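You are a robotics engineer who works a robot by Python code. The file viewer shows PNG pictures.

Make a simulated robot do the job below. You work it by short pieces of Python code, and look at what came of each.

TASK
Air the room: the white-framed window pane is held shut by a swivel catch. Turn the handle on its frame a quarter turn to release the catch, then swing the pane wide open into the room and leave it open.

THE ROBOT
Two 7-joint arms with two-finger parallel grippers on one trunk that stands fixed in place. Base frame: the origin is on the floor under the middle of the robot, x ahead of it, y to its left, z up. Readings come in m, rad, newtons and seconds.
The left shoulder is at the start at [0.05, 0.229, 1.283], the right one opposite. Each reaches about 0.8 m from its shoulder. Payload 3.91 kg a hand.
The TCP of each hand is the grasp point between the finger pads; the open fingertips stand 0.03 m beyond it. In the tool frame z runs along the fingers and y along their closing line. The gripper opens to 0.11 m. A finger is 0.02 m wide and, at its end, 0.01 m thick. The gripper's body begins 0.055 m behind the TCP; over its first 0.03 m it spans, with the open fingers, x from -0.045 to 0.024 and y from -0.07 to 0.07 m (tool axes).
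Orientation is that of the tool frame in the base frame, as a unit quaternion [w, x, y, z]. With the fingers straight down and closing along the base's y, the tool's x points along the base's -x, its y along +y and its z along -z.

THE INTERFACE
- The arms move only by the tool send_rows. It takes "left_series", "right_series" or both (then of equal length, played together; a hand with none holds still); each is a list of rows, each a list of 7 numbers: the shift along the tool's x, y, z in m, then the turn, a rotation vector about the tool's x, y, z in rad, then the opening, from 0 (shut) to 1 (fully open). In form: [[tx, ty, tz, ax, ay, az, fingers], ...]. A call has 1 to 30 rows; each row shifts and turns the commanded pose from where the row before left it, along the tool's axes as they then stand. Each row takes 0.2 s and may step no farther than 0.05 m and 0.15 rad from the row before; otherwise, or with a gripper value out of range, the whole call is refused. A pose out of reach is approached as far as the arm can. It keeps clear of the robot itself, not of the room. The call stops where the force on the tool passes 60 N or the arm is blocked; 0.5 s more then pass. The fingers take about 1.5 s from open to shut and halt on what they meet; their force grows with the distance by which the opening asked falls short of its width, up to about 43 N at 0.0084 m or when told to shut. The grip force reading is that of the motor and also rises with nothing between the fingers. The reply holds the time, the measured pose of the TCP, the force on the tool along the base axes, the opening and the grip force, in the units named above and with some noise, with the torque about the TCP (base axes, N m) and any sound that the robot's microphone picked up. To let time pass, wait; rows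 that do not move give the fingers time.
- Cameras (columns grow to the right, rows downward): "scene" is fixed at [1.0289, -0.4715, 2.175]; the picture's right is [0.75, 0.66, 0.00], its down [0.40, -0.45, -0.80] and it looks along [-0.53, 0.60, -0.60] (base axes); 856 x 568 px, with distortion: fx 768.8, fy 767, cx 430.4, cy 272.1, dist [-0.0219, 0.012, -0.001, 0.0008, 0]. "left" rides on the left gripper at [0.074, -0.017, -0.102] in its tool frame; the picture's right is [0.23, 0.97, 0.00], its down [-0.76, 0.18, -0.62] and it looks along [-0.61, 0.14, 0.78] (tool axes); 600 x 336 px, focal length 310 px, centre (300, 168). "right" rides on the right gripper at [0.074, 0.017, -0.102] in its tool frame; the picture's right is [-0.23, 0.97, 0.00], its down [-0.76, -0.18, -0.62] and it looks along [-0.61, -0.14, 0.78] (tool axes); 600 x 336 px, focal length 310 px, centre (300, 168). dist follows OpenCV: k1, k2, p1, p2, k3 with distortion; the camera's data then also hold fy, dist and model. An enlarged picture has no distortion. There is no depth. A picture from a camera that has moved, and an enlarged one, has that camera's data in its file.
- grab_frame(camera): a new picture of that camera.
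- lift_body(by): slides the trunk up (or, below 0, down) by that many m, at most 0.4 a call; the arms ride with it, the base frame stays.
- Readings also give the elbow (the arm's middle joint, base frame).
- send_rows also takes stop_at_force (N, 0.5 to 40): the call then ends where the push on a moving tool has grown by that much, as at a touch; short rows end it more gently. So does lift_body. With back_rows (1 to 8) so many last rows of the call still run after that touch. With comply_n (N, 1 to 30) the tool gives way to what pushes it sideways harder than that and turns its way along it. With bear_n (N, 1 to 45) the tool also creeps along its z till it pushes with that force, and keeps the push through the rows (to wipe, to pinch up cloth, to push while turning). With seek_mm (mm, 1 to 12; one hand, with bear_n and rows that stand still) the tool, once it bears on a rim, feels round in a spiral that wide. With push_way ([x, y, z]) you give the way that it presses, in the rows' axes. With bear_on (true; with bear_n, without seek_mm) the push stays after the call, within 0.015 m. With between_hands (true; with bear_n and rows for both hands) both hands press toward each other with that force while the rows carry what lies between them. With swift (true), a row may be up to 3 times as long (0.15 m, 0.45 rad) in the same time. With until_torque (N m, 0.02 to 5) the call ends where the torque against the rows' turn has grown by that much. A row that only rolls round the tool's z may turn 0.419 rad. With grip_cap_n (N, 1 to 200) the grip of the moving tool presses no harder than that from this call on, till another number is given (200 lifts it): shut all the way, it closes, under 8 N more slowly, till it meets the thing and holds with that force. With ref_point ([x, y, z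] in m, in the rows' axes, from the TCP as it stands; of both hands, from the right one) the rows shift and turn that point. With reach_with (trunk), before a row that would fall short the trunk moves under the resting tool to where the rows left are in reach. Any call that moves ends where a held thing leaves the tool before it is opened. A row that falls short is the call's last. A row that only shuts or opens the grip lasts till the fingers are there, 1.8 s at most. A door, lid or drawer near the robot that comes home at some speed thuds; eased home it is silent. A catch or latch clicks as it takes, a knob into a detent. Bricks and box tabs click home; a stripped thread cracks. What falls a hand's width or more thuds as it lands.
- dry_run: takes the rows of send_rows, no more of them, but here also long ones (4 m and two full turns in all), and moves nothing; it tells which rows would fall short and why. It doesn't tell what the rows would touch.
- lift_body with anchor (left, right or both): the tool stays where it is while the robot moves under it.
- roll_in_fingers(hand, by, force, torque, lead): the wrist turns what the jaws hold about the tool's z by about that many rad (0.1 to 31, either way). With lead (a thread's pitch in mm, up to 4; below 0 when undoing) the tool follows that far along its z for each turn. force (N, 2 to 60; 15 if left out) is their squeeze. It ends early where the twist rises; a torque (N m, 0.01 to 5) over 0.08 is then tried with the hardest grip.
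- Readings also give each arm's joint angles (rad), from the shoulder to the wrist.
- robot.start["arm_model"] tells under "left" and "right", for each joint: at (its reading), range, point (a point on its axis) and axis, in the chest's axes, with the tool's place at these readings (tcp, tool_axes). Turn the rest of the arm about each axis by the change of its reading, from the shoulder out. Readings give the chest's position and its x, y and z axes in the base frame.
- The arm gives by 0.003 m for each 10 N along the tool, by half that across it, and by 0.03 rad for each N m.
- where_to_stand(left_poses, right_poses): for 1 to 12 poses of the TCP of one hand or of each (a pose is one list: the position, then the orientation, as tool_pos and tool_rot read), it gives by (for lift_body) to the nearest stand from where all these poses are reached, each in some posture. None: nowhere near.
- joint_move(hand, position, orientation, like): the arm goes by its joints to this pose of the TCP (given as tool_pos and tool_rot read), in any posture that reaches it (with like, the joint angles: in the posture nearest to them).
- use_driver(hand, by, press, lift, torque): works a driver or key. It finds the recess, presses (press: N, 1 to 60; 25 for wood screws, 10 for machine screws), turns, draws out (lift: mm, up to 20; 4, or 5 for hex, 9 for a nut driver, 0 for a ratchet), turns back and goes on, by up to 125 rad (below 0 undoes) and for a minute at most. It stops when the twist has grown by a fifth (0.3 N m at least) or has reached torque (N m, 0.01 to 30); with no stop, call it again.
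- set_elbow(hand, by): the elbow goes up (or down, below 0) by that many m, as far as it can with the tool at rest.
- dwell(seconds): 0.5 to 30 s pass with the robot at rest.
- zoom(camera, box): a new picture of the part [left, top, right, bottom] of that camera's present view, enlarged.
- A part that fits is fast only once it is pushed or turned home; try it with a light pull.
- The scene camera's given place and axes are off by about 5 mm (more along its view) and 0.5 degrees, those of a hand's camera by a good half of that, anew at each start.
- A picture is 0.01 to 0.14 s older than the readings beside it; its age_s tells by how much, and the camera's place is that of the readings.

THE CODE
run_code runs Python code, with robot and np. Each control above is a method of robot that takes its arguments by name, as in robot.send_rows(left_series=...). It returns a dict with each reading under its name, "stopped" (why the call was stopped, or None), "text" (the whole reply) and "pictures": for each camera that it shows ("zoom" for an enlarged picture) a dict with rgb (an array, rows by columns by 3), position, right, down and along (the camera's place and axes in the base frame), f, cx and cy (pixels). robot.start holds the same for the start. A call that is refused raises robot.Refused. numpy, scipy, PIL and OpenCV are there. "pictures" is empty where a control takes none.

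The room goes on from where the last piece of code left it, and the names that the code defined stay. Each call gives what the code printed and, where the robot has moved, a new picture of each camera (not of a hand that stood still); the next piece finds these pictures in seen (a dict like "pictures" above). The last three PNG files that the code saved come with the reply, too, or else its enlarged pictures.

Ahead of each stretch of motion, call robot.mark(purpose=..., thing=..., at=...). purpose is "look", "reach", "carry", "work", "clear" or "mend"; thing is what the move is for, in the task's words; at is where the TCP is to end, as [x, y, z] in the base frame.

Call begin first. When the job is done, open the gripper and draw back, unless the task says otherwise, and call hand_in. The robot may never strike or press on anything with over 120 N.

Request:
begin()

```text
The code runs in /workdir/runs/start0.
time: 0.0
left_tool_pos: [0.3175, 0.3616, 1.5278]
left_tool_rot: [0.0, 0.001, 1.0, 0.001]
left_wrist_force: [-0.3, -0.6, -0.4]
left_wrist_torque: [-0.01, -0.02, 0.01]
left_finger_gap: 0.1097
left_gripper_force: 0.1
left_joint angles: [2.873, -0.264, 2.077, 1.196, 0.401, 2.011, 2.274]
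left_elbow: [0.1399, 0.1628, 1.5703]
right_tool_pos: [0.2883, 0.0011, 1.5277]
right_tool_rot: [0.0, 0.0, 1.0, 0.001]
right_wrist_force: [-0.3, -0.2, -0.2]
right_wrist_torque: [0.0, 0.0, 0.02]
right_finger_gap: 0.1098
right_gripper_force: 0.1
right_joint angles: [2.798, 0.063, -1.861, 1.059, -0.386, 2.011, -2.051]
right_elbow: [0.1583, -0.2317, 1.5733]
trunk travel left (down, up): [-0.503, 0.0]
chest position: [0.0001, 0.0011, 1.2833]
chest axes: [[1.0, 0.0, 0.0], [0.0, 1.0, 0.0], [0.0, 0.0, 1.0]]
at 0 s; pictures: scene, right, left
```

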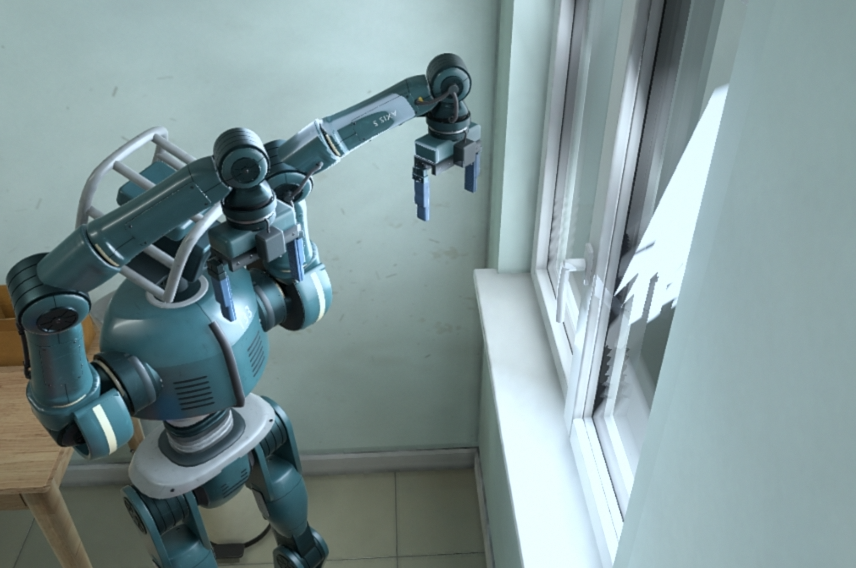

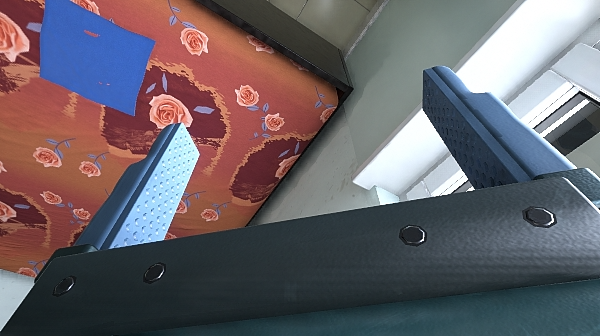

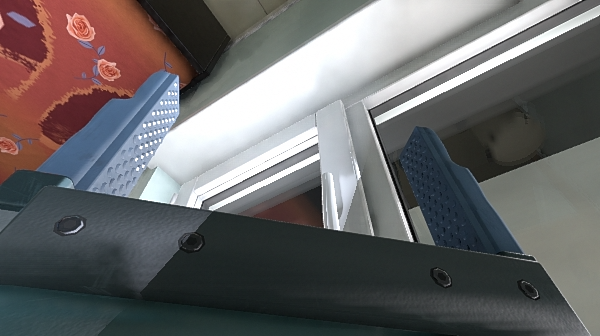

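```python
import json
print(robot.start.keys())
for k,v in robot.start['pictures'].items():
    print(k, {a:b for a,b in v.items() if a!='rgb'})
print(robot.start['arm_model'])
z=robot.zoom(camera='scene', box=[520,220,660,350])
z2=robot.zoom(camera='scene', box=[440,0,856,300])
z3=robot.zoom(camera='scene', box=[440,260,856,568])
```

```text
dict_keys(['stopped', 'text', 'time', 'left_tool_pos', 'left_tool_rot', 'left_wrist_force', 'left_wrist_torque', 'left_finger_gap', 'left_gripper_force', 'left_joint angles', 'left_elbow', 'right_tool_pos', 'right_tool_rot', 'right_wrist_force', 'right_wrist_torque', 'right_finger_gap', 'right_gripper_force', 'right_joint angles', 'right_elbow', 'trunk travel left (down, up)', 'chest position', 'chest axes', 'pictures', 'arm_model'])
scene {'position': array([ 1.0289, -0.4715,  2.175 ]), 'right': array([0.7489, 0.6627, 0.    ]), 'down': array([ 0.3951, -0.4464, -0.8029]), 'along': array([-0.5321,  0.6013, -0.5961]), 'f': 768.8, 'cx': 430.4, 'cy': 272.1, 'fy': 767.0, 'dist': array([-0.0219,  0.012 , -0.001 ,  0.0008,  0.    ]), 'model': 'radial', 'age_s': 0.073}
right {'position': array([0.2165, 0.0177, 1.6305]), 'right': array([2.276e-01, 9.737e-01, 8.000e-04]), 'down': array([ 0.7611, -0.1784,  0.6236]), 'along': array([ 0.6074, -0.1413, -0.7818]), 'f': 310.4, 'cx': 300.0, 'cy': 168.0, 'age_s': 0.041}
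left {'position': array([0.2428, 0.3446, 1.6304]), 'right': array([-0.2284,  0.9736,  0.0016]), 'down': array([0.7614, 0.1776, 0.6235]), 'along': array([ 0.6068,  0.1435, -0.7818]), 'f': 310.4, 'cx': 300.0, 'cy': 168.0, 'age_s': 0.035}
{'left': {'at': [2.87229, -0.2632, 2.07729, 1.19485, 0.4016, 2.00992, 2.27469], 'range': [[-1.15192, 2.96706], [-0.40143, 2.56563], [-2.56563, 2.56563], [0.03491, 2.51327], [-2.86234, 2.86234], [-2.00713, 2.00713], [-3.00197, 3.00197]], 'point': [[0.05, 0.1646, 0.0], [0.05, 0.229, 0.0], [0.0739, 0.2048, 0.0866], [0.1402, 0.1653, 0.2904], [0.1973, 0.2205, 0.3479], [0.3168, 0.3612, 0.4347], [0.3168, 0.3612, 0.3797]], 'axis': [[0.0, -1.0, 0.0], [-0.964, 0.0, 0.266], [-0.2568, 0.2601, -0.9308], [-0.8094, 0.4685, 0.3542], [-0.5856, -0.6899, -0.4256], [-0.7625, 0.6469, 0.0005], [0.0001, -0.0007, 1.0]], 'slides': [False, False, False, False, False, False, False], 'tcp': [0.3167, 0.3613, 0.2447], 'tool_axes': [[-1.0, -0.0004, 0.0001], [-0.0004, 1.0, 0.0007], [-0.0001, 0.0007, -1.0]]}, 'right': {'at': [2.79794, 0.0637, -1.86122, 1.05959, -0.38519, 2.00992, -2.05024], 'range': [[-1.15192, 2.96706], [-0.40143, 2.56563], [-2.56563, 2.56563], [0.03491, 2.51327], [-2.86234, 2.86234], [-2.00713, 2.00713], [-3.00197, 3.00197]], 'point': [[0.05, -0.1646, 0.0], [0.05, -0.229, 0.0], [0.0813, -0.2349, 0.0874], [0.16, -0.2296, 0.2905], [0.2031, -0.163, 0.3481], [0.2883, 0.0008, 0.435], [0.2883, 0.0008, 0.38]], 'axis': [[0.0, -1.0, 0.0], [0.9416, 0.0, -0.3369], [0.3362, -0.0636, 0.9397], [-0.896, 0.2858, 0.3399], [0.4175, 0.8028, 0.4256], [-0.8872, 0.4614, 0.0], [0.0003, 0.0004, -1.0]], 'slides': [False, False, False, False, False, False, False], 'tcp': [0.2884, 0.0009, 0.245], 'tool_axes': [[-1.0, 0.0001, -0.0003], [0.0001, 1.0, 0.0004], [0.0003, 0.0004, -1.0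]]}}
at 0 s; pictures: 002_zoom.png, 003_zoom.png, 004_zoom.png
```

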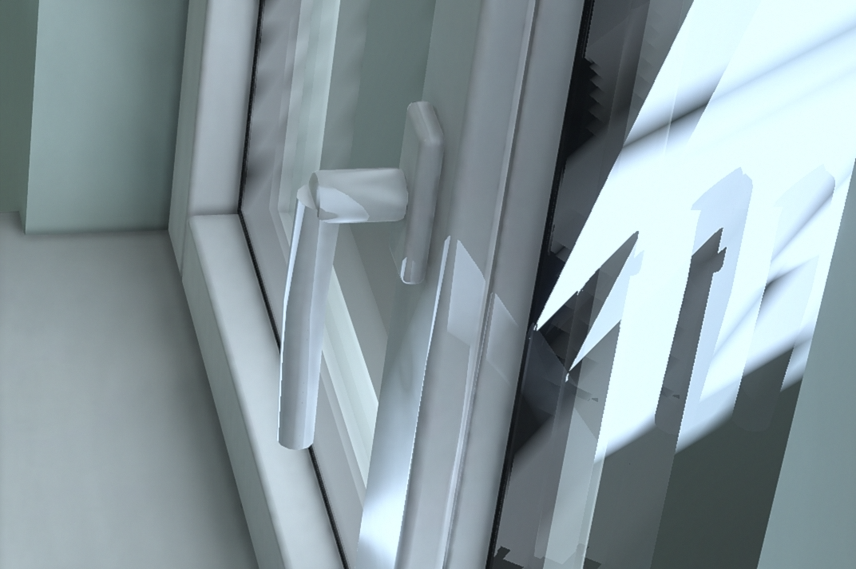

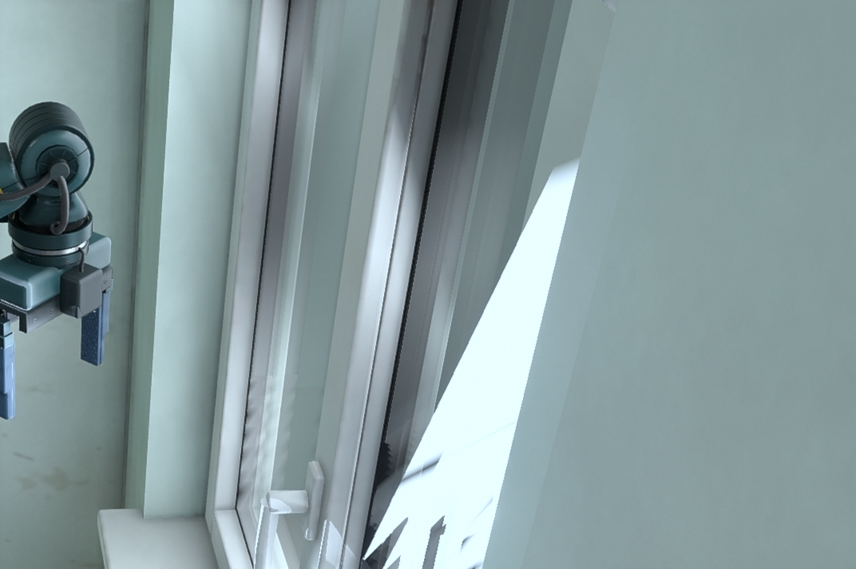

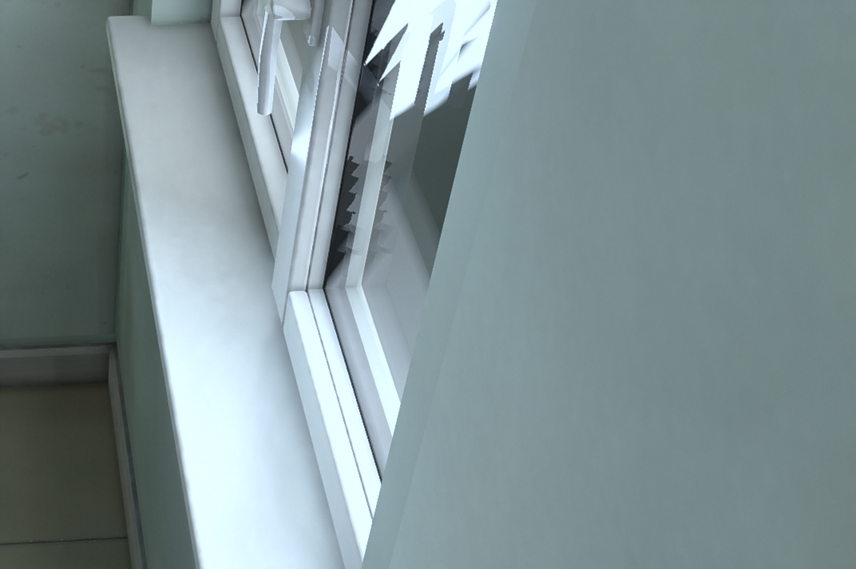

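```python
import cv2
from PIL import Image
S=robot.start['pictures']
def ray(p,u,v):
    if 'dist' in p and p['dist'] is not None:
        K=np.array([[p['f'],0,p['cx']],[0,p.get('fy',p['f']),p['cy']],[0,0,1]])
        x,y=cv2.undistortPoints(np.array([[[u,v]]],float),K,np.array(p['dist'],float))[0,0]
    else:
        x,y=(u-p['cx'])/p['f'],(v-p['cy'])/p.get('fy',p['f'])
    d=x*np.array(p['right'])+y*np.array(p['down'])+np.array(p['along'])
    return np.array(p['position']),d/np.linalg.norm(d)
def proj(p,X):
    d=np.array(X)-p['position']
    c=np.array([d@p['right'],d@p['down'],d@p['along']])
    if 'dist' in p and p['dist'] is not None:
        K=np.array([[p['f'],0,p['cx']],[0,p.get('fy',p['f']),p['cy']],[0,0,1]])
        return cv2.projectPoints(c[None],np.zeros(3),np.zeros(3),K,np.array(p['dist'],float))[0][0,0]
    return np.array([p['cx']+p['f']*c[0]/c[2],p['cy']+p.get('fy',p['f'])*c[1]/c[2]])
def tri(*rs):
    A=np.zeros((3,3));b=np.zeros(3)
    for o,d in rs:
        M=np.eye(3)-np.outer(d,d);A+=M;b+=M@o
    X=np.linalg.solve(A,b)
    return X,[float(np.linalg.norm(np.cross(X-o,d))) for o,d in rs]
ZS1=z['pictures']['zoom'];ZS2=z2['pictures']['zoom'];ZS3=z3['pictures']['zoom']
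print({a:b for a,b in ZS1.items() if a!='rgb'})
ZL1=robot.zoom(camera='left', box=[250,85,450,245])['pictures']['zoom']
ZL2=robot.zoom(camera='left', box=[110,120,290,230])['pictures']['zoom']
ZR1=robot.zoom(camera='right', box=[330,0,600,220])['pictures']['zoom']
```

```text
{'position': array([ 1.0289, -0.4715,  2.175 ]), 'right': array([0.7489, 0.6627, 0.    ]), 'down': array([ 0.3951, -0.4464, -0.8029]), 'along': array([-0.5321,  0.6013, -0.5961]), 'f': 3350.0, 'cx': -268.2, 'cy': 227.4, 'age_s': 0.073}
at 0 s; pictures: 005_zoom.png, 006_zoom.png, 007_zoom.png
```

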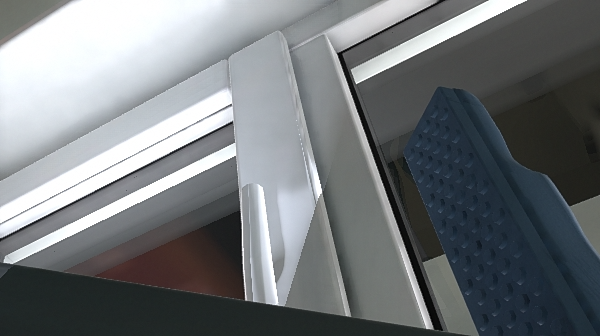

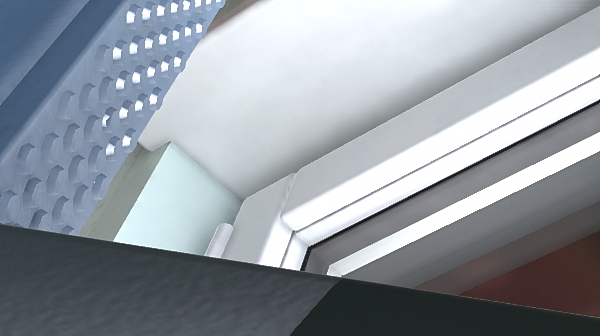

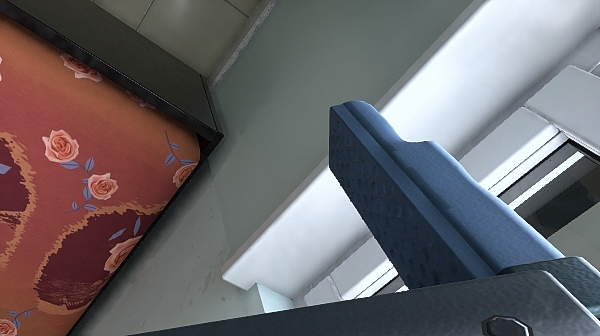

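```python
print('handle tip',tri(ray(ZS1,295,443),ray(ZL1,253,186)))
print('stile bottom left',tri(ray(ZS3,273,291),ray(ZL1,280,31)))
print('stile bottom right',tri(ray(ZS3,283,326),ray(ZL1,229,58)))
# wall direction from horizontal lines
def linedir(p,a,b):
    n=np.cross(ray(p,*a)[1],ray(p,*b)[1]); d=np.cross(n,[0,0,1]); d/=np.linalg.norm(d)
    return d, np.degrees(np.arctan2(d[1],d[0]))
print(linedir(ZS3,(108,20),(199,565)))
print(linedir(ZS3,(324,290),(381,478)))
print(linedir(ZS1,(240,213),(343,566)))
print(linedir(ZL2,(308,247),(598,89)))
print(linedir(ZL1,(0,240),(232,122)))
def onz(p,u,v,zz):
    o,d=ray(p,u,v); return o+d*(zz-o[2])/d[2]
print('floor corner',onz(S['scene'],474,466,0))
for k in S: Image.fromarray(S[k]['rgb']).resize((S[k]['rgb'].shape[1]*2,S[k]['rgb'].shape[0]*2),Image.LANCZOS).save(f's_{k}.png')
```

```text
handle tip (array([0.51013479, 0.45188117, 1.29333722]), [0.005787768894470393, 0.005787768894470549])
stile bottom left (array([0.52192159, 0.50422381, 1.01091628]), [0.004158856437126811, 0.004158856437126542])
stile bottom right (array([0.56088419, 0.46048288, 1.01961787]), [0.005638719663797198, 0.0056387196637973785])
(array([-0.70180493,  0.71236918,  0.        ]), np.float64(134.57199367053894))
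(array([-0.70487538,  0.70933116,  0.        ]), np.float64(134.8194773138286))
(array([-0.70009518,  0.71404953,  0.        ]), np.float64(134.4346408477631))
(array([ 0.72754886, -0.68605587,  0.        ]), np.float64(-43.31870167813507))
(array([ 0.70905286, -0.70515533,  0.        ]), np.float64(-44.84209437323647))
floor corner [-0.03070472  0.95898016  0.        ]
at 0 s; pictures: s_scene.png, s_right.png, s_left.png
```

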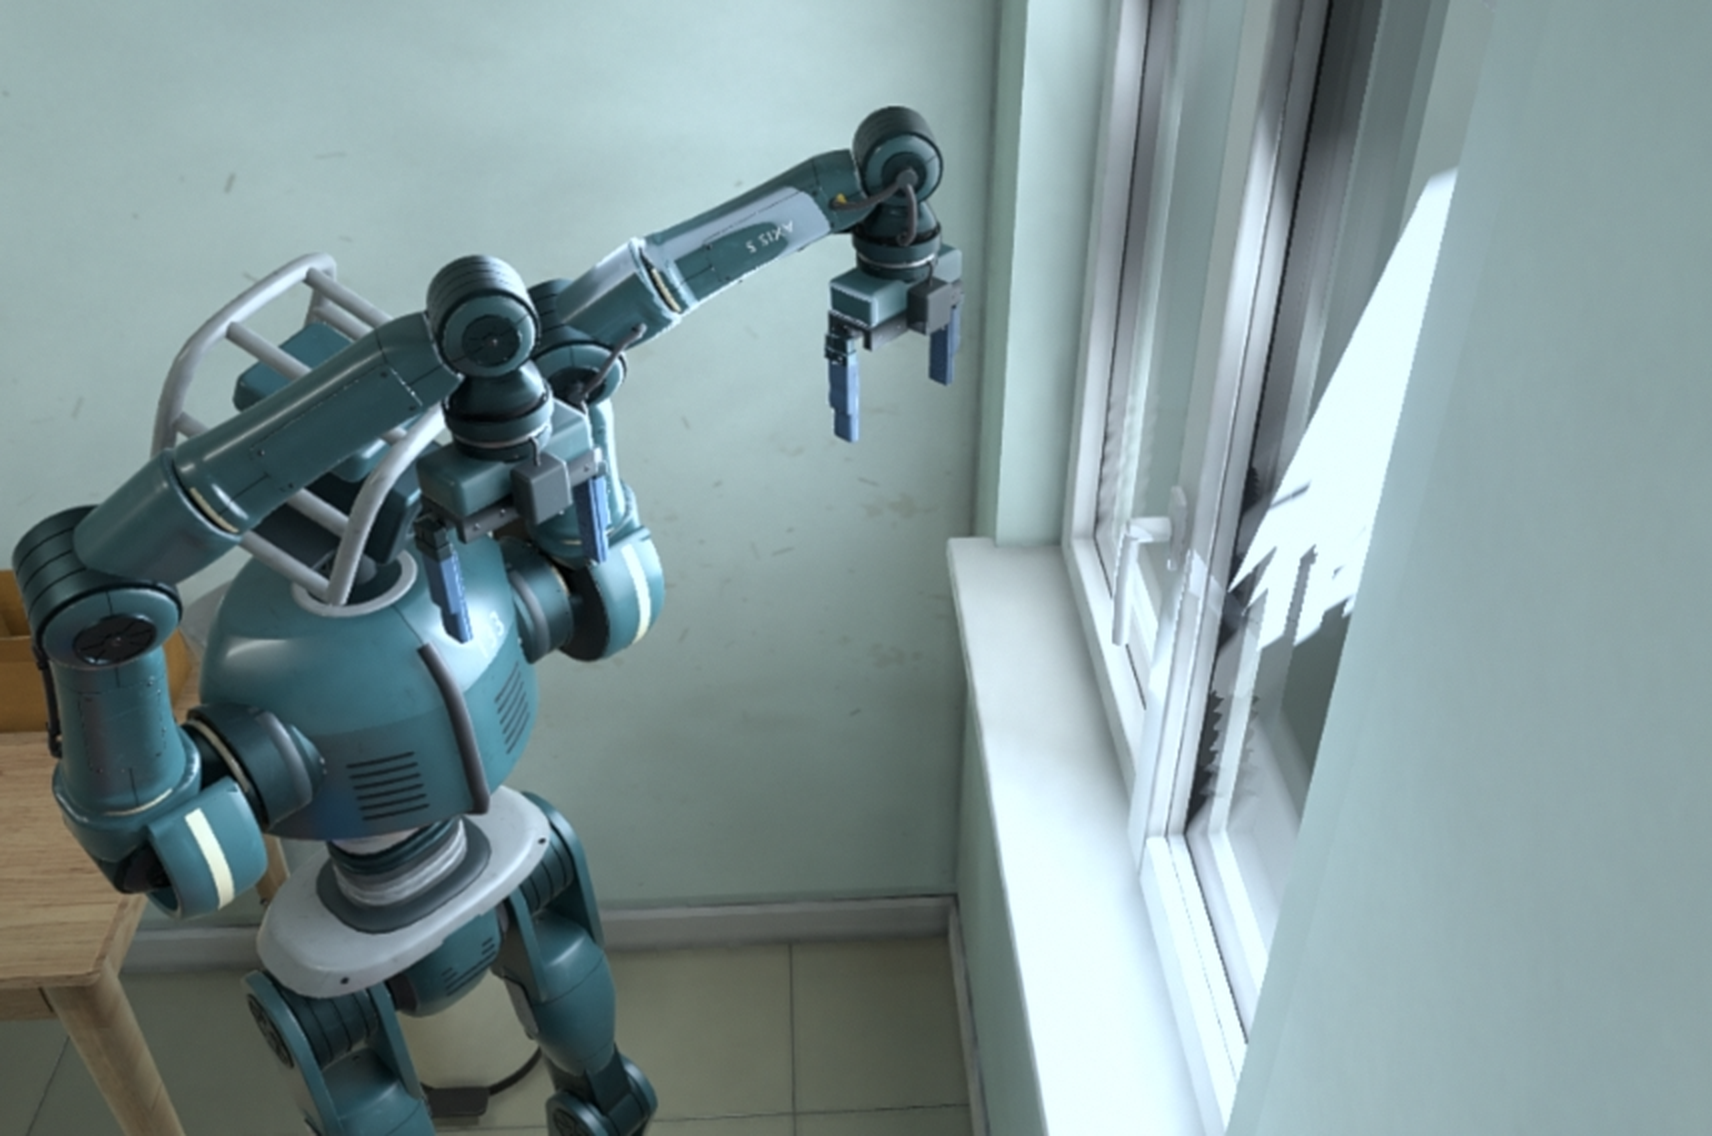

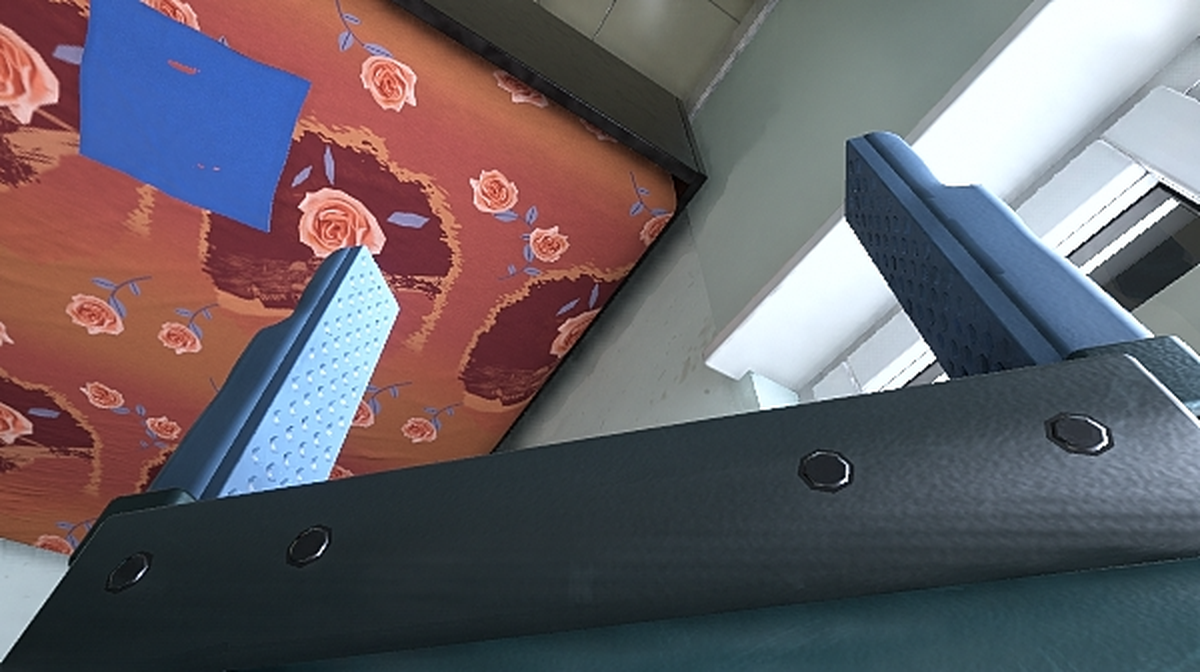

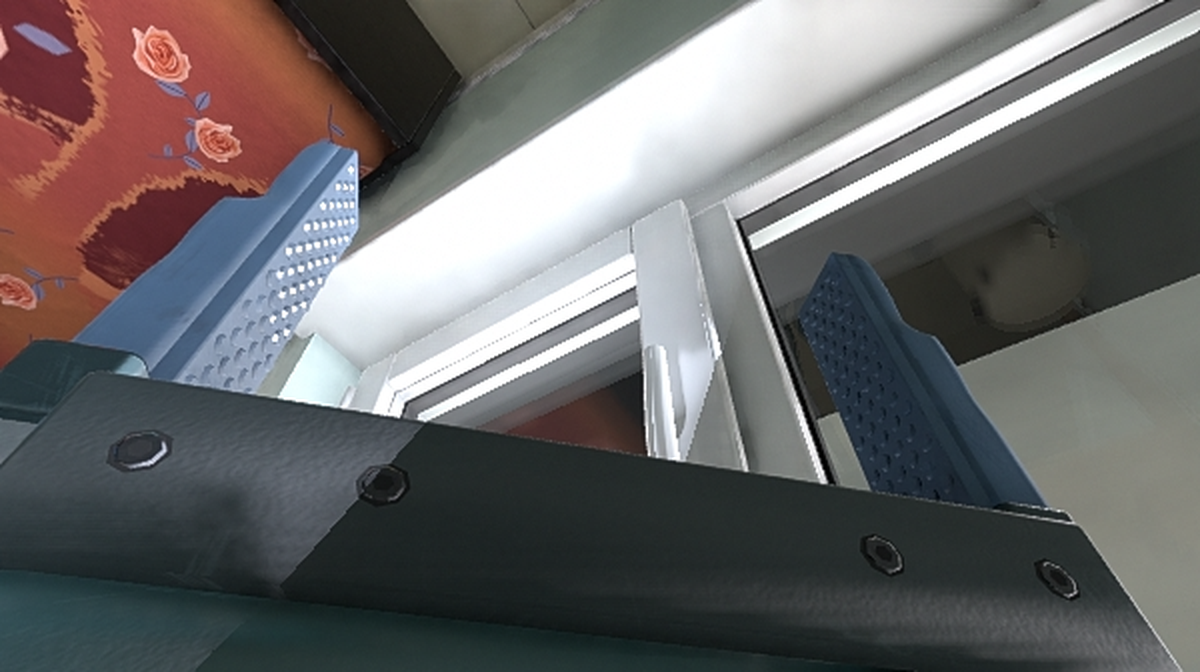

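```python
N=np.array([1,1,0])/2**.5; T=np.array([1,-1,0])/2**.5; Z=np.array([0,0,1.])
def W(X): return np.round([X@N,X@T,X[2]],4)
def B(n,t,z): return n*N+t*T+z*Z
def onn(p,u,v,n):
    o,d=ray(p,u,v); return o+d*(n-o@N)/(d@N)
print('tip',W(tri(ray(ZS1,295,443),ray(ZL1,253,186))[0]))
for nm,uv,n in [('tip',(295,443),.68),('neck front',(314,195),.675),('neck base',(403,194),.716),('plate top',(422,103),.72),('plate bot',(413,283),.72)]:
    print(nm,W(onn(ZS1,*uv,n)))
for nm,uv in [('stile bl',(273,291)),('stile br',(283,326)),('rail top',(289,293))]:
    print(nm,W(onn(ZS3,*uv,.724)))
for nm,uv in [('stile bl',(280,31)),('stile br',(229,58))]:
    print(nm,W(onn(ZL1,*uv,.724)))
for nm,uv,n in [('hinge',(224,226),.716),('hinge up',(212,255),.716),('stile r inner bottom',(295,173),.724),('stile r outer bottom',(245,199),.724)]:
    print(nm,W(onn(ZL2,*uv,n)))
print('reveal corner',tri(ray(ZL2,171,142),ray(ZR1,257,283)),W(tri(ray(ZL2,171,142),ray(ZR1,257,283))[0]))
print('stile r inner',W(tri(ray(ZL2,295,173),ray(ZR1,329,275))[0]))
for zz in (0.98,1.0):
    print('sill corner right',W(onz(ZR1,221,275,zz)),'reveal',W(onz(ZR1,257,283,zz)),W(onz(ZL2,171,142,zz)),'sill corner left',W(onz(ZS3,108,17,zz)), 'left reveal',W(onz(ZS3,152,24,zz)),W(onz(ZS3,211,22,zz)))
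print(W(S['scene']['position']))
for k in ['left_tool_pos','right_tool_pos','left_elbow','right_elbow']: print(k,W(np.array(robot.start[k])))
print(W(np.array([.05,.229,1.283])),W(np.array([.05,-.229,1.283])))
ZL3=robot.zoom(camera='left', box=[140,160,240,216])['pictures']['zoom']
ZL4=robot.zoom(camera='left', box=[285,165,405,235])['pictures']['zoom']
ZR2=robot.zoom(camera='right', box=[345,155,455,215])['pictures']['zoom']
```

```text
tip [0.6802 0.0412 1.2933]
tip [0.68   0.0571 1.3114]
neck front [0.675  0.0565 1.4332]
neck base [0.716  0.0343 1.4157]
plate top [0.72   0.0284 1.454 ]
plate bot [0.72   0.0506 1.3848]
stile bl [0.724  0.0284 1.031 ]
stile br [0.724  0.0798 1.0333]
rail top [0.724  0.082  1.0863]
stile bl [0.724  0.0138 1.0049]
stile br [0.724  0.0752 1.0034]
hinge [0.716  0.4938 1.0436]
hinge up [0.716  0.4921 1.079 ]
stile r inner bottom [0.724  0.4342 1.0033]
stile r outer bottom [0.724  0.4946 1.0012]
reveal corner (array([0.83162789, 0.09227664, 0.97789449]), [0.0006977953976780838, 0.0006977953976782292]) [0.6533 0.5228 0.9779]
stile r inner [0.7159 0.421  1.019 ]
sill corner right [0.5842 0.5417 0.98  ] reveal [0.6524 0.5222 0.98  ] [0.652  0.5201 0.98  ] sill corner left [ 0.6077 -0.5509  0.98  ] left reveal [ 0.6685 -0.5304  0.98  ] [ 0.7532 -0.53    0.98  ]
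sill corner right [0.5714 0.5293 1.    ] reveal [0.6374 0.5105 1.    ] [0.6448 0.5019 1.    ] sill corner left [ 0.6041 -0.524   1.    ] left reveal [ 0.6639 -0.5037  1.    ] [ 0.7472 -0.5034  1.    ]
[0.3941 1.0609 2.175 ]
left_tool_pos [ 0.4802 -0.0312  1.5278]
right_tool_pos [0.2046 0.2031 1.5277]
left_elbow [ 0.214  -0.0162  1.5703]
right_elbow [-0.0519  0.2758  1.5733]
[ 0.1973 -0.1266  1.283 ] [-0.1266  0.1973  1.283 ]
at 0 s; pictures: 008_zoom.png, 009_zoom.png, 010_zoom.png
```

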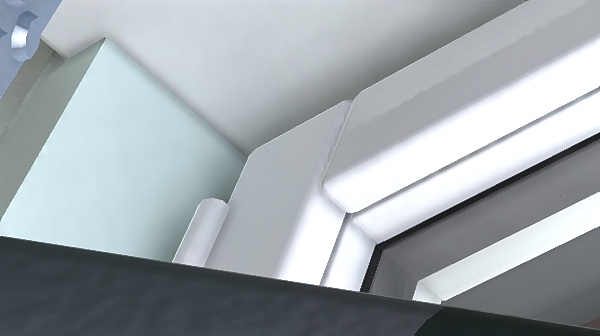

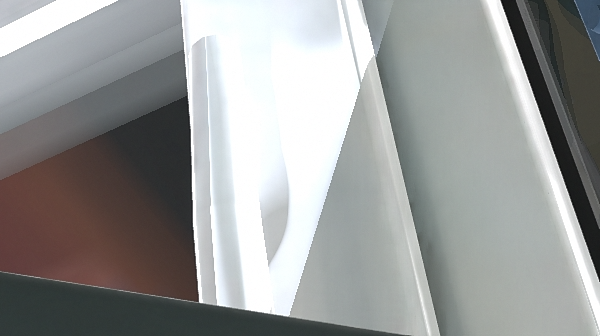

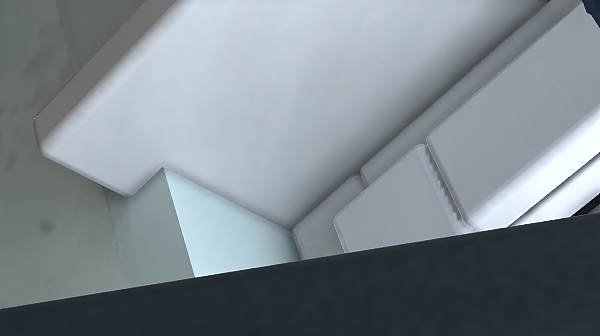

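```python
from scipy.spatial.transform import Rotation as Rot, Slerp
from scipy.optimize import least_squares
AM=robot.start['arm_model']; CH=np.array(robot.start['chest position'])
def fk(q,hand='left',pts=False):
    m=AM[hand]; R=np.eye(3); p=np.zeros(3); P=[]
    for i in range(7):
        a=np.array(m['axis'][i]);a=a/np.linalg.norm(a); c=np.array(m['point'][i])
        P.append(R@c+p+CH)
        Ri=Rot.from_rotvec(a*(q[i]-m['at'][i])).as_matrix()
        p=p+R@(c-Ri@c); R=R@Ri
    X=R@np.array(m['tcp'])+p+CH; Rt=R@np.array(m['tool_axes']).T
    return (X,Rt,np.array(P)) if pts else (X,Rt)
def ik(X,R,q0,hand='left',w=0.01,qref=None):
    rg=np.array(AM[hand]['range']); q0=np.clip(q0,rg[:,0]+1e-3,rg[:,1]-1e-3)
    qr=q0 if qref is None else qref
    def f(q):
        x,r=fk(q,hand); return np.r_[(x-X)*5,Rot.from_matrix(R.T@r).as_rotvec(),w*(q-qr)]
    s=least_squares(f,q0,bounds=(rg[:,0],rg[:,1]))
    e=f(s.x); return s.x,np.linalg.norm(e[:3])/5,np.linalg.norm(e[3:6])
def q2R(q): return Rot.from_quat([q[1],q[2],q[3],q[0]]).as_matrix()
def R2q(R):
    q=Rot.from_matrix(R).as_quat(); return [float(q[3]),float(q[0]),float(q[1]),float(q[2])]
def rows_from(X0,R0,poses,g):
    rows=[]
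    for i,(X,R) in enumerate(poses):
        gi=g[i] if hasattr(g,'__len__') else g
        rows.append([float(v) for v in np.r_[R0.T@(X-X0),Rot.from_matrix(R0.T@R).as_rotvec(),gi]]); X0,R0=X,R
    return rows
def about(X,R,c,axis,ang):
    Q=Rot.from_rotvec(np.array(axis)*ang).as_matrix(); return c+Q@(X-c),Q@R
PIV=B(.677,.042,1.41); HG=B(.715,.495,0)
def grasp(al,sg=.06,flip=False):
    zt=N*np.cos(al)-Z*np.sin(al); y=T if flip else -T
    return PIV-Z*sg,np.c_[np.cross(y,zt),y,zt]
qL0=np.array(robot.start['left_joint angles']); XL0=np.array(robot.start['left_tool_pos']); RL0=q2R(robot.start['left_tool_rot'])
print(W(about(*grasp(0),PIV,N,-np.pi/2)[0]), W(about(*grasp(0),HG,Z,np.pi/2)[0]))
np.set_printoptions(precision=3,suppress=True,linewidth=160)
for al in (15,30,45):
  for flip in (False,True):
    G=grasp(np.radians(al),flip=flip)
    poses=[(G[0]-0.08*G[1][:,2],G[1]),G]+[about(*G,PIV,N,-np.radians(a)) for a in (30,60,90)]
    G2=poses[-1]
    poses+=[about(*G2,HG,Z,np.radians(a)) for a in range(10,81,10)]
    try:
        r=robot.dry_run(left_series=rows_from(XL0,RL0,poses,1)); print(al,flip,r['text'])
    except Exception as e: print(al,flip,e)
```

```text
[0.677 0.102 1.41 ] [0.262 0.533 1.35 ]
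15 False left hand would fall short: row 1, 2, 3, 4, 5, 6, 7, 8, 9, 10, 11, 12, 13 (row 1: the arm would meet the robot's body; short by 0.209 m and 1.484 rad; no clear posture reaches the last pose from here; with reach_with the robot looks for a place from which the rows are in reach)
15 True left hand would fall short: row 1, 2, 3, 4, 5, 6, 7, 8, 9, 10, 11, 12, 13 (row 1: the arm would meet the robot's body; short by 0.206 m and 2.478 rad; no clear posture reaches the last pose from here; with reach_with the robot looks for a place from which the rows are in reach)
30 False left hand would fall short: row 1, 2, 3, 4, 5, 6, 7, 8, 9, 10, 11, 12, 13 (row 1: the arm would meet the robot's body; short by 0.199 m and 1.274 rad; no clear posture reaches the last pose from here; with reach_with the robot looks for a place from which the rows are in reach)
30 True left hand would fall short: row 1, 2, 3, 4, 5, 6, 7, 8, 9, 10, 11, 12, 13 (row 1: the arm would meet the robot's body; short by 0.195 m and 2.374 rad; no clear posture reaches the last pose from here; with reach_with the robot looks for a place from which the rows are in reach)
45 False left hand would fall short: row 1, 2, 3, 6, 7, 8, 9, 10, 11, 12, 13 (row 1: the arm would meet the robot's body; short by 0.193 m and 1.065 rad; no clear posture reaches the last pose from here; with reach_with the robot looks for a place from which the rows are in reach)
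45 True left hand would fall short: row 1, 2, 3, 4, 5, 6, 7, 8, 9, 10, 11, 12, 13 (row 1: the arm would meet the robot's body; short by 0.18 m and 2.182 rad; no clear posture reaches the last pose from here; with reach_with the robot looks for a place from which the rows are in reach)
at 0 s; pictures: scene
```

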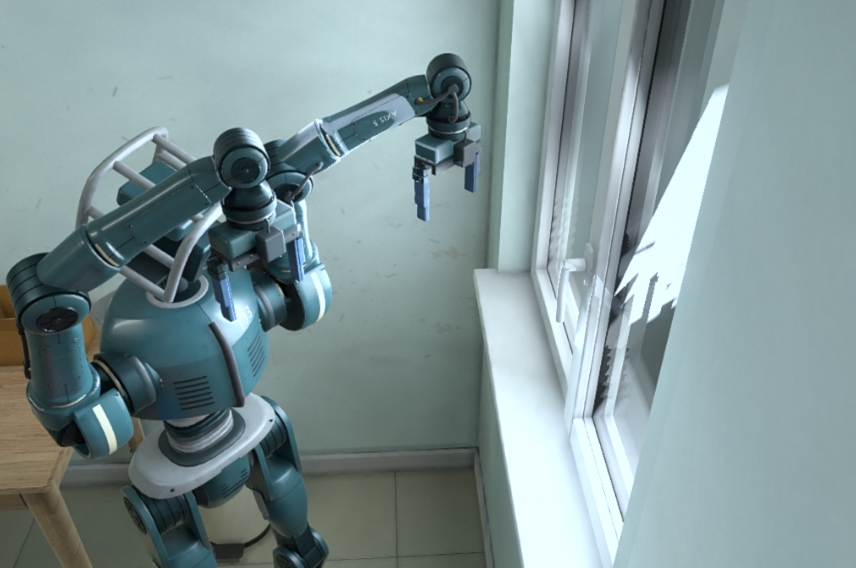

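```python
rg=np.array(AM['left']['range']); rng=np.random.default_rng(0)
def allik(X,R,hand='left',n=60):
    out=[]
    for i in range(n):
        q0=rng.uniform(rg[:,0],rg[:,1]); q,e1,e2=ik(X,R,q0,hand,w=0.002)
        if e1<1e-3 and e2<5e-3: out.append(q)
    out.sort(key=lambda q:(q[5]>0,q[0]))
    o=[]
    for q in out:
        if not o or np.abs(q-o[-1]).max()>0.25:o.append(q)
    return o
G=grasp(np.radians(30))
for nm,P in [('start',(XL0,RL0)),('pre',(G[0]-0.09*G[1][:,2],G[1])),('turned',about(*G,PIV,N,-np.pi/2)),('40',about(*about(*G,PIV,N,-np.pi/2),HG,Z,np.radians(40)))]:
    print(nm,P[0])
    for q in allik(*P): print('  ',q,'elbow',fk(q,pts=True)[2][3])
```

```text
start [0.318 0.362 1.528]
   [ 2.875 -0.263  2.086  1.196 -2.743 -2.007 -0.862] elbow [0.14  0.166 1.574]
   [ 2.875 -0.263  2.086  1.196  0.398  2.007  2.278] elbow [0.14  0.166 1.574]
pre [0.453 0.394 1.395]
   [-1.151  2.029  1.814  2.027  0.877 -2.007  1.28 ] elbow [0.189 0.499 1.351]
   [-0.512  2.072  1.048  2.027  1.111 -1.752  1.453] elbow [0.139 0.494 1.422]
   [-0.223  2.208  0.669  2.027  1.243 -1.557  1.534] elbow [0.109 0.472 1.469]
   [-0.008  2.5    0.297  2.027  1.431 -1.228  1.613] elbow [0.071 0.411 1.535]
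   [ 1.228 -0.086  0.218  2.026 -0.899 -1.988 -0.261] elbow [0.348 0.208 1.198]
   [ 1.323 -0.363  0.433  2.026 -1.126 -1.732 -0.427] elbow [0.339 0.128 1.229]
   [ 1.99   1.112 -1.327  2.027  0.877 -2.007  1.28 ] elbow [0.189 0.499 1.351]
   [ 2.658  1.061 -2.129  2.027  1.122 -1.738  1.46 ] elbow [0.137 0.492 1.425]
   [ 0.014  2.566  0.239  2.026 -1.672  1.158 -1.52 ] elbow [0.066 0.395 1.546]
   [ 1.308 -0.33   0.405  2.027  2.04   1.765  2.73 ] elbow [0.341 0.137 1.224]
   [ 1.99   1.112 -1.327  2.026 -2.265  2.007 -1.862] elbow [0.189 0.499 1.351]
   [ 2.391  1.113 -1.803  2.026 -2.117  1.859 -1.75 ] elbow [0.159 0.5   1.393]
   [ 2.612  1.073 -2.072  2.026 -2.037  1.761 -1.694] elbow [0.141 0.494 1.419]
   [ 2.967  0.893 -2.545  2.026 -1.868  1.507 -1.592] elbow [0.102 0.464 1.481]
turned [0.551 0.407 1.41 ]
   [-0.878  1.824  1.215  1.995  0.442 -0.958  2.872] elbow [0.128 0.526 1.339]
   [-0.643  1.857  0.94   1.995  0.439 -0.927  2.954] elbow [0.121 0.523 1.359]
   [-0.221  2.073  0.366  1.995  0.395 -0.814 -3.002] elbow [0.103 0.498 1.431]
   [-0.112  2.566 -0.063  1.995  0.158 -0.665 -2.261] elbow [0.099 0.4   1.539]
   [ 0.869  0.632  0.026  1.995  0.254 -1.313  1.886] elbow [0.254 0.414 1.137]
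   [ 0.917  0.959 -0.235  1.995  0.36  -1.21   2.226] elbow [0.206 0.481 1.188]
   [ 1.115 -0.168  0.574  1.995 -0.107 -1.381  1.006] elbow [0.334 0.189 1.163]
   [ 1.323 -0.401  0.843  1.995 -0.234 -1.327  0.687] elbow [0.336 0.123 1.225]
   [ 2.156  1.326 -1.804  1.995  0.443 -0.97   2.841] elbow [0.131 0.526 1.331]
   [ 2.407  1.3   -2.093  1.995  0.441 -0.94   2.919] elbow [0.124 0.524 1.35 ]
   [ 2.579 -0.401  2.298  1.995 -0.427 -0.876 -0.577] elbow [0.217 0.123 1.523]
   [ 2.785 -0.169  2.566  1.995 -0.344 -0.756 -0.978] elbow [0.173 0.189 1.566]
   [-1.135  1.81   1.508  1.995 -2.699  0.986 -0.342] elbow [0.135 0.527 1.321]
   [-0.405  1.933  0.642  1.995 -2.713  0.881 -0.062] elbow [0.113 0.516 1.388]
   [-0.234  2.058  0.389  1.995 -2.741  0.821  0.118] elbow [0.103 0.501 1.427]
   [-0.123  2.299  0.127  1.995 -2.83   0.731  0.462] elbow [0.095 0.46  1.488]
   [ 0.869  0.7   -0.019  1.995 -2.862  1.295 -1.186] elbow [0.244 0.43  1.145]
   [ 1.011  1.102 -0.417  1.995 -2.745  1.152 -0.761] elbow [0.185 0.503 1.221]
   [ 1.262  1.247 -0.768  1.995 -2.715  1.081 -0.579] elbow [0.161 0.52  1.263]
   [ 1.579  1.311 -1.146  1.995 -2.703  1.033 -0.46 ] elbow [0.147 0.525 1.292]
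   [ 2.     1.331 -1.627  1.995 -2.699  0.987 -0.344] elbow [0.135 0.527 1.321]
   [ 2.578 -0.401  2.298  1.995  2.716  0.876  2.564] elbow [0.217 0.123 1.522]
   [ 2.688  1.229 -2.436  1.995 -2.71   0.892 -0.094] elbow [0.115 0.518 1.381]
   [ 2.785 -0.17   2.566  1.995  2.798  0.756  2.164] elbow [0.173 0.189 1.565]
40 [0.461 0.152 1.41 ]
   [ 0.954 -0.401 -0.488  1.837 -1.502 -1.742  1.884] elbow [0.29  0.1   1.135]
   [ 1.101 -0.181 -0.655  1.837 -1.288 -2.007  1.933] elbow [0.327 0.162 1.16 ]
   [ 2.588  0.066 -2.219  1.838  1.288 -2.007 -2.575] elbow [0.224 0.235 1.541]
   [ 0.954 -0.401 -0.489  1.838  1.64   1.742 -1.258] elbow [0.29  0.1   1.135]
   [ 1.101 -0.181 -0.655  1.838  1.853  2.007 -1.209] elbow [0.327 0.162 1.16 ]
   [ 2.588  0.066 -2.219  1.837 -1.853  2.007  0.566] elbow [0.224 0.235 1.541]
at 0 s; pictures: none, as the robot has not moved
```

```python
print(r.keys())
HP=np.array([[x,y,.03] for x in(-.01,.01) for y in(-.068,.068)]+[[x,y,z_] for x in(-.045,.024) for y in(-.07,.07) for z_ in (-.055,-.11)]+[[.1,y,z_] for y in(-.045,.01) for z_ in(-.08,-.13)])
def report(qa,qb,n=11):
    Xa=fk(qa)[0];Xb=fk(qb)[0];d=(Xb-Xa)/np.linalg.norm(Xb-Xa)
    for s in np.linspace(0,1,n):
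        X,R,P=fk(qa+(qb-qa)*s,pts=True); H=X+HP@R.T
        print('  %.1f'%s,'tcp',W(X),'z',W(R[:,2]),'wrist',W(P[5]),'elb',P[3],'max n %.3f'%(H@N).max(),'dev %.3f'%np.linalg.norm(np.cross(X-Xa,d)))
for al,pre in [(0,B(.56,.04,1.42)),(20,B(.55,.04,1.43))]:
  G=grasp(np.radians(al),flip=True)
  for q2 in (-.15,.15):
    qq,e1,e2=ik(pre,G[1],np.array([1.3,q2,0.3,2.2,2.3,1.6,0]),w=np.array([.001,.05,.001,.001,.001,.001,.001]))
    print(al,qq,e1,e2); report(qL0,qq)
G=grasp(0,flip=True)
poses=[G]+[about(*G,PIV,N,-np.radians(a)) for a in (30,60,90)]
G2=poses[-1]
poses+=[about(*G2,HG,Z,np.radians(a)) for a in range(5,46,5)]
q=qq
for P in poses:
    q,e1,e2=ik(*P,q); print(q,round(e1,4),round(e2,4),fk(q,pts=True)[2][3])
```

```text
dict_keys(['stopped', 'text', 'left hand would fall short', 'pictures'])
0 [ 0.961 -0.15   0.084  2.336  2.295  1.557 -0.219] 6.686057606410831e-08 3.723311267164501e-07
  0.0 tcp [ 0.48  -0.032  1.528] z [-0.001 -0.001 -1.   ] wrist [ 0.48  -0.032  1.718] elb [0.14  0.166 1.574] max n 0.561 dev 0.000
  0.1 tcp [ 0.516 -0.037  1.471] z [-0.075  0.068 -0.995] wrist [ 0.53 -0.05  1.66] elb [0.191 0.171 1.554] max n 0.606 dev 0.036
  0.2 tcp [ 0.543 -0.049  1.423] z [-0.066  0.121 -0.991] wrist [ 0.556 -0.072  1.611] elb [0.237 0.175 1.525] max n 0.633 dev 0.074
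  0.3 tcp [ 0.565 -0.068  1.385] z [ 0.019  0.129 -0.992] wrist [ 0.561 -0.092  1.574] elb [0.277 0.179 1.489] max n 0.647 dev 0.111
  0.4 tcp [ 0.582 -0.09   1.362] z [ 0.16   0.076 -0.984] wrist [ 0.552 -0.104  1.549] elb [0.311 0.182 1.445] max n 0.655 dev 0.144
  0.5 tcp [ 0.595 -0.109  1.355] z [ 0.333 -0.033 -0.942] wrist [ 0.532 -0.103  1.534] elb [0.336 0.184 1.396] max n 0.669 dev 0.167
  0.6 tcp [ 0.605 -0.119  1.363] z [ 0.517 -0.166 -0.84 ] wrist [ 0.506 -0.088  1.523] elb [0.352 0.185 1.343] max n 0.679 dev 0.174
  0.7 tcp [ 0.609 -0.112  1.382] z [ 0.694 -0.273 -0.666] wrist [ 0.477 -0.06   1.509] elb [0.358 0.186 1.288] max n 0.679 dev 0.163
  0.8 tcp [ 0.605 -0.082  1.405] z [ 0.847 -0.3   -0.439] wrist [ 0.444 -0.025  1.488] elb [0.353 0.186 1.231] max n 0.667 dev 0.129
  0.9 tcp [ 0.591 -0.029  1.42 ] z [ 0.957 -0.21  -0.2  ] wrist [0.409 0.011 1.458] elb [0.338 0.186 1.176] max n 0.639 dev 0.074
  1.0 tcp [0.56 0.04 1.42] z [ 1. -0. -0.] wrist [0.37 0.04 1.42] elb [0.313 0.185 1.124] max n 0.590 dev 0.000
0 [ 0.957  0.15  -0.057  2.336  2.436  1.774  0.002] 7.810311822618715e-08 7.966644571237641e-08
  0.0 tcp [ 0.48  -0.032  1.528] z [-0.001 -0.001 -1.   ] wrist [ 0.48  -0.032  1.718] elb [0.14  0.166 1.574] max n 0.561 dev 0.000
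  0.1 tcp [ 0.517 -0.045  1.469] z [-0.103  0.105 -0.989] wrist [ 0.536 -0.065  1.657] elb [0.191 0.18  1.555] max n 0.610 dev 0.044
  0.2 tcp [ 0.545 -0.065  1.42 ] z [-0.102  0.193 -0.976] wrist [ 0.564 -0.102  1.605] elb [0.238 0.194 1.528] max n 0.637 dev 0.089
  0.3 tcp [ 0.566 -0.092  1.383] z [-0.007  0.223 -0.975] wrist [ 0.567 -0.134  1.568] elb [0.28  0.207 1.491] max n 0.649 dev 0.133
  0.4 tcp [ 0.581 -0.123  1.363] z [ 0.152  0.17  -0.974] wrist [ 0.553 -0.155  1.548] elb [0.313 0.218 1.448] max n 0.655 dev 0.172
  0.5 tcp [ 0.592 -0.15   1.361] z [ 0.341  0.034 -0.94 ] wrist [ 0.528 -0.156  1.539] elb [0.339 0.229 1.398] max n 0.661 dev 0.199
  0.6 tcp [ 0.599 -0.164  1.377] z [ 0.53  -0.143 -0.836] wrist [ 0.498 -0.137  1.536] elb [0.355 0.24  1.344] max n 0.671 dev 0.208
  0.7 tcp [ 0.602 -0.156  1.404] z [ 0.703 -0.294 -0.647] wrist [ 0.468 -0.1    1.527] elb [0.36  0.249 1.288] max n 0.671 dev 0.192
  0.8 tcp [ 0.599 -0.117  1.431] z [ 0.85  -0.344 -0.4  ] wrist [ 0.438 -0.051  1.507] elb [0.355 0.258 1.231] max n 0.661 dev 0.150
  0.9 tcp [ 0.587 -0.048  1.441] z [ 0.957 -0.245 -0.157] wrist [ 0.406 -0.001  1.47 ] elb [0.339 0.267 1.175] max n 0.636 dev 0.084
  1.0 tcp [0.56 0.04 1.42] z [ 1. -0. -0.] wrist [0.37 0.04 1.42] elb [0.312 0.275 1.123] max n 0.590 dev 0.000
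20 [ 1.244 -0.15   0.101  2.169  2.147  1.963 -0.326] 8.848675780041631e-08 5.051921221840669e-07
  0.0 tcp [ 0.48  -0.032  1.528] z [-0.001 -0.001 -1.   ] wrist [ 0.48  -0.032  1.718] elb [0.14  0.166 1.574] max n 0.561 dev 0.000
  0.1 tcp [ 0.505 -0.039  1.484] z [-0.086  0.078 -0.993] wrist [ 0.521 -0.054  1.672] elb [0.183 0.171 1.558] max n 0.597 dev 0.033
  0.2 tcp [ 0.525 -0.05   1.447] z [-0.096  0.151 -0.984] wrist [ 0.543 -0.078  1.634] elb [0.223 0.175 1.535] max n 0.618 dev 0.063
  0.3 tcp [ 0.541 -0.062  1.419] z [-0.034  0.195 -0.98 ] wrist [ 0.547 -0.099  1.605] elb [0.259 0.179 1.507] max n 0.628 dev 0.090
  0.4 tcp [ 0.554 -0.075  1.402] z [ 0.084  0.194 -0.977] wrist [ 0.538 -0.112  1.588] elb [0.291 0.182 1.474] max n 0.631 dev 0.112
  0.5 tcp [ 0.565 -0.085  1.395] z [ 0.239  0.143 -0.96 ] wrist [ 0.52  -0.112  1.578] elb [0.317 0.184 1.435] max n 0.639 dev 0.127
  0.6 tcp [ 0.574 -0.088  1.398] z [ 0.41   0.057 -0.91 ] wrist [ 0.496 -0.099  1.571] elb [0.337 0.185 1.393] max n 0.648 dev 0.130
  0.7 tcp [ 0.578 -0.08   1.409] z [ 0.58  -0.035 -0.814] wrist [ 0.468 -0.073  1.564] elb [0.351 0.186 1.348] max n 0.651 dev 0.120
  0.8 tcp [ 0.577 -0.056  1.422] z [ 0.734 -0.096 -0.672] wrist [ 0.438 -0.038  1.55 ] elb [0.357 0.186 1.301] max n 0.642 dev 0.095
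  0.9 tcp [ 0.569 -0.015  1.432] z [ 0.859 -0.091 -0.504] wrist [0.406 0.002 1.528] elb [0.356 0.186 1.252] max n 0.619 dev 0.055
  1.0 tcp [0.55 0.04 1.43] z [ 0.94   0.    -0.342] wrist [0.371 0.04  1.495] elb [0.347 0.186 1.204] max n 0.582 dev 0.000
20 [ 1.239 -0.098  0.071  2.169  2.188  2.007 -0.292] 9.353097717522764e-05 0.0006673251860233168
  0.0 tcp [ 0.48  -0.032  1.528] z [-0.001 -0.001 -1.   ] wrist [ 0.48  -0.032  1.718] elb [0.14  0.166 1.574] max n 0.561 dev 0.000
  0.1 tcp [ 0.505 -0.04   1.483] z [-0.091  0.086 -0.992] wrist [ 0.523 -0.057  1.672] elb [0.183 0.173 1.558] max n 0.598 dev 0.034
  0.2 tcp [ 0.525 -0.052  1.446] z [-0.102  0.166 -0.981] wrist [ 0.545 -0.083  1.633] elb [0.224 0.179 1.536] max n 0.619 dev 0.065
  0.3 tcp [ 0.541 -0.066  1.419] z [-0.039  0.216 -0.976] wrist [ 0.549 -0.106  1.604] elb [0.26  0.184 1.508] max n 0.629 dev 0.093
  0.4 tcp [ 0.555 -0.08   1.402] z [ 0.083  0.217 -0.973] wrist [ 0.539 -0.121  1.587] elb [0.292 0.188 1.474] max n 0.632 dev 0.116
  0.5 tcp [ 0.566 -0.091  1.396] z [ 0.242  0.164 -0.956] wrist [ 0.52  -0.122  1.578] elb [0.318 0.192 1.435] max n 0.640 dev 0.131
  0.6 tcp [ 0.574 -0.095  1.401] z [ 0.417  0.073 -0.906] wrist [ 0.495 -0.108  1.573] elb [0.339 0.195 1.393] max n 0.649 dev 0.135
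  0.7 tcp [ 0.579 -0.086  1.412] z [ 0.587 -0.026 -0.809] wrist [ 0.467 -0.081  1.566] elb [0.352 0.197 1.347] max n 0.652 dev 0.125
  0.8 tcp [ 0.578 -0.061  1.426] z [ 0.74  -0.093 -0.666] wrist [ 0.437 -0.043  1.553] elb [0.359 0.199 1.3  ] max n 0.643 dev 0.099
  0.9 tcp [ 0.569 -0.018  1.435] z [ 0.862 -0.091 -0.498] wrist [ 0.405 -0.001  1.529] elb [0.358 0.2   1.251] max n 0.620 dev 0.057
  1.0 tcp [0.55 0.04 1.43] z [ 0.94  -0.    -0.341] wrist [0.371 0.04  1.495] elb [0.348 0.201 1.202] max n 0.582 dev 0.000
[0.772 0.01  0.289 2.088 2.542 1.215 0.005] 0.0 0.0002 [0.28  0.239 1.075]
[ 0.863 -0.187  0.348  2.019  2.414  1.09   0.434] 0.0 0.0001 [0.295 0.179 1.099]
[ 0.99  -0.338  0.43   1.946  2.304  0.995  0.873] 0.0 0.0001 [0.307 0.135 1.137]
[ 1.115 -0.401  0.487  1.89   2.238  0.972  1.342] 0.0 0.0001 [0.317 0.118 1.172]
[ 1.035 -0.401  0.325  1.933  2.061  1.057  1.505] 0.0 0.0001 [0.307 0.115 1.153]
[ 0.98  -0.401  0.177  1.946  1.889  1.156  1.64 ] 0.0 0.0 [0.299 0.112 1.14 ]
[ 0.948 -0.401  0.042  1.928  1.728  1.267  1.751] 0.0 0.0 [0.294 0.11  1.133]
[ 0.938 -0.401 -0.077  1.879  1.586  1.391  1.841] 0.0 0.0 [0.292 0.108 1.131]
[ 0.95  -0.401 -0.181  1.802  1.467  1.526  1.912] 0.0 0.0 [0.293 0.106 1.134]
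[ 0.985 -0.401 -0.271  1.696  1.376  1.67   1.968] 0.0 0.0 [0.297 0.104 1.143]
[ 1.042 -0.401 -0.35   1.562  1.315  1.824  2.013] 0.0 0.0 [0.304 0.103 1.157]
[ 1.125 -0.401 -0.425  1.397  1.293  1.988  2.053] 0.0 0.0 [0.313 0.101 1.178]
[ 1.132 -0.401 -0.48   1.318  1.253  2.007  2.076] 0.0137 0.0982 [0.313 0.1   1.18 ]
at 0 s; pictures: none, as the robot has not moved
```

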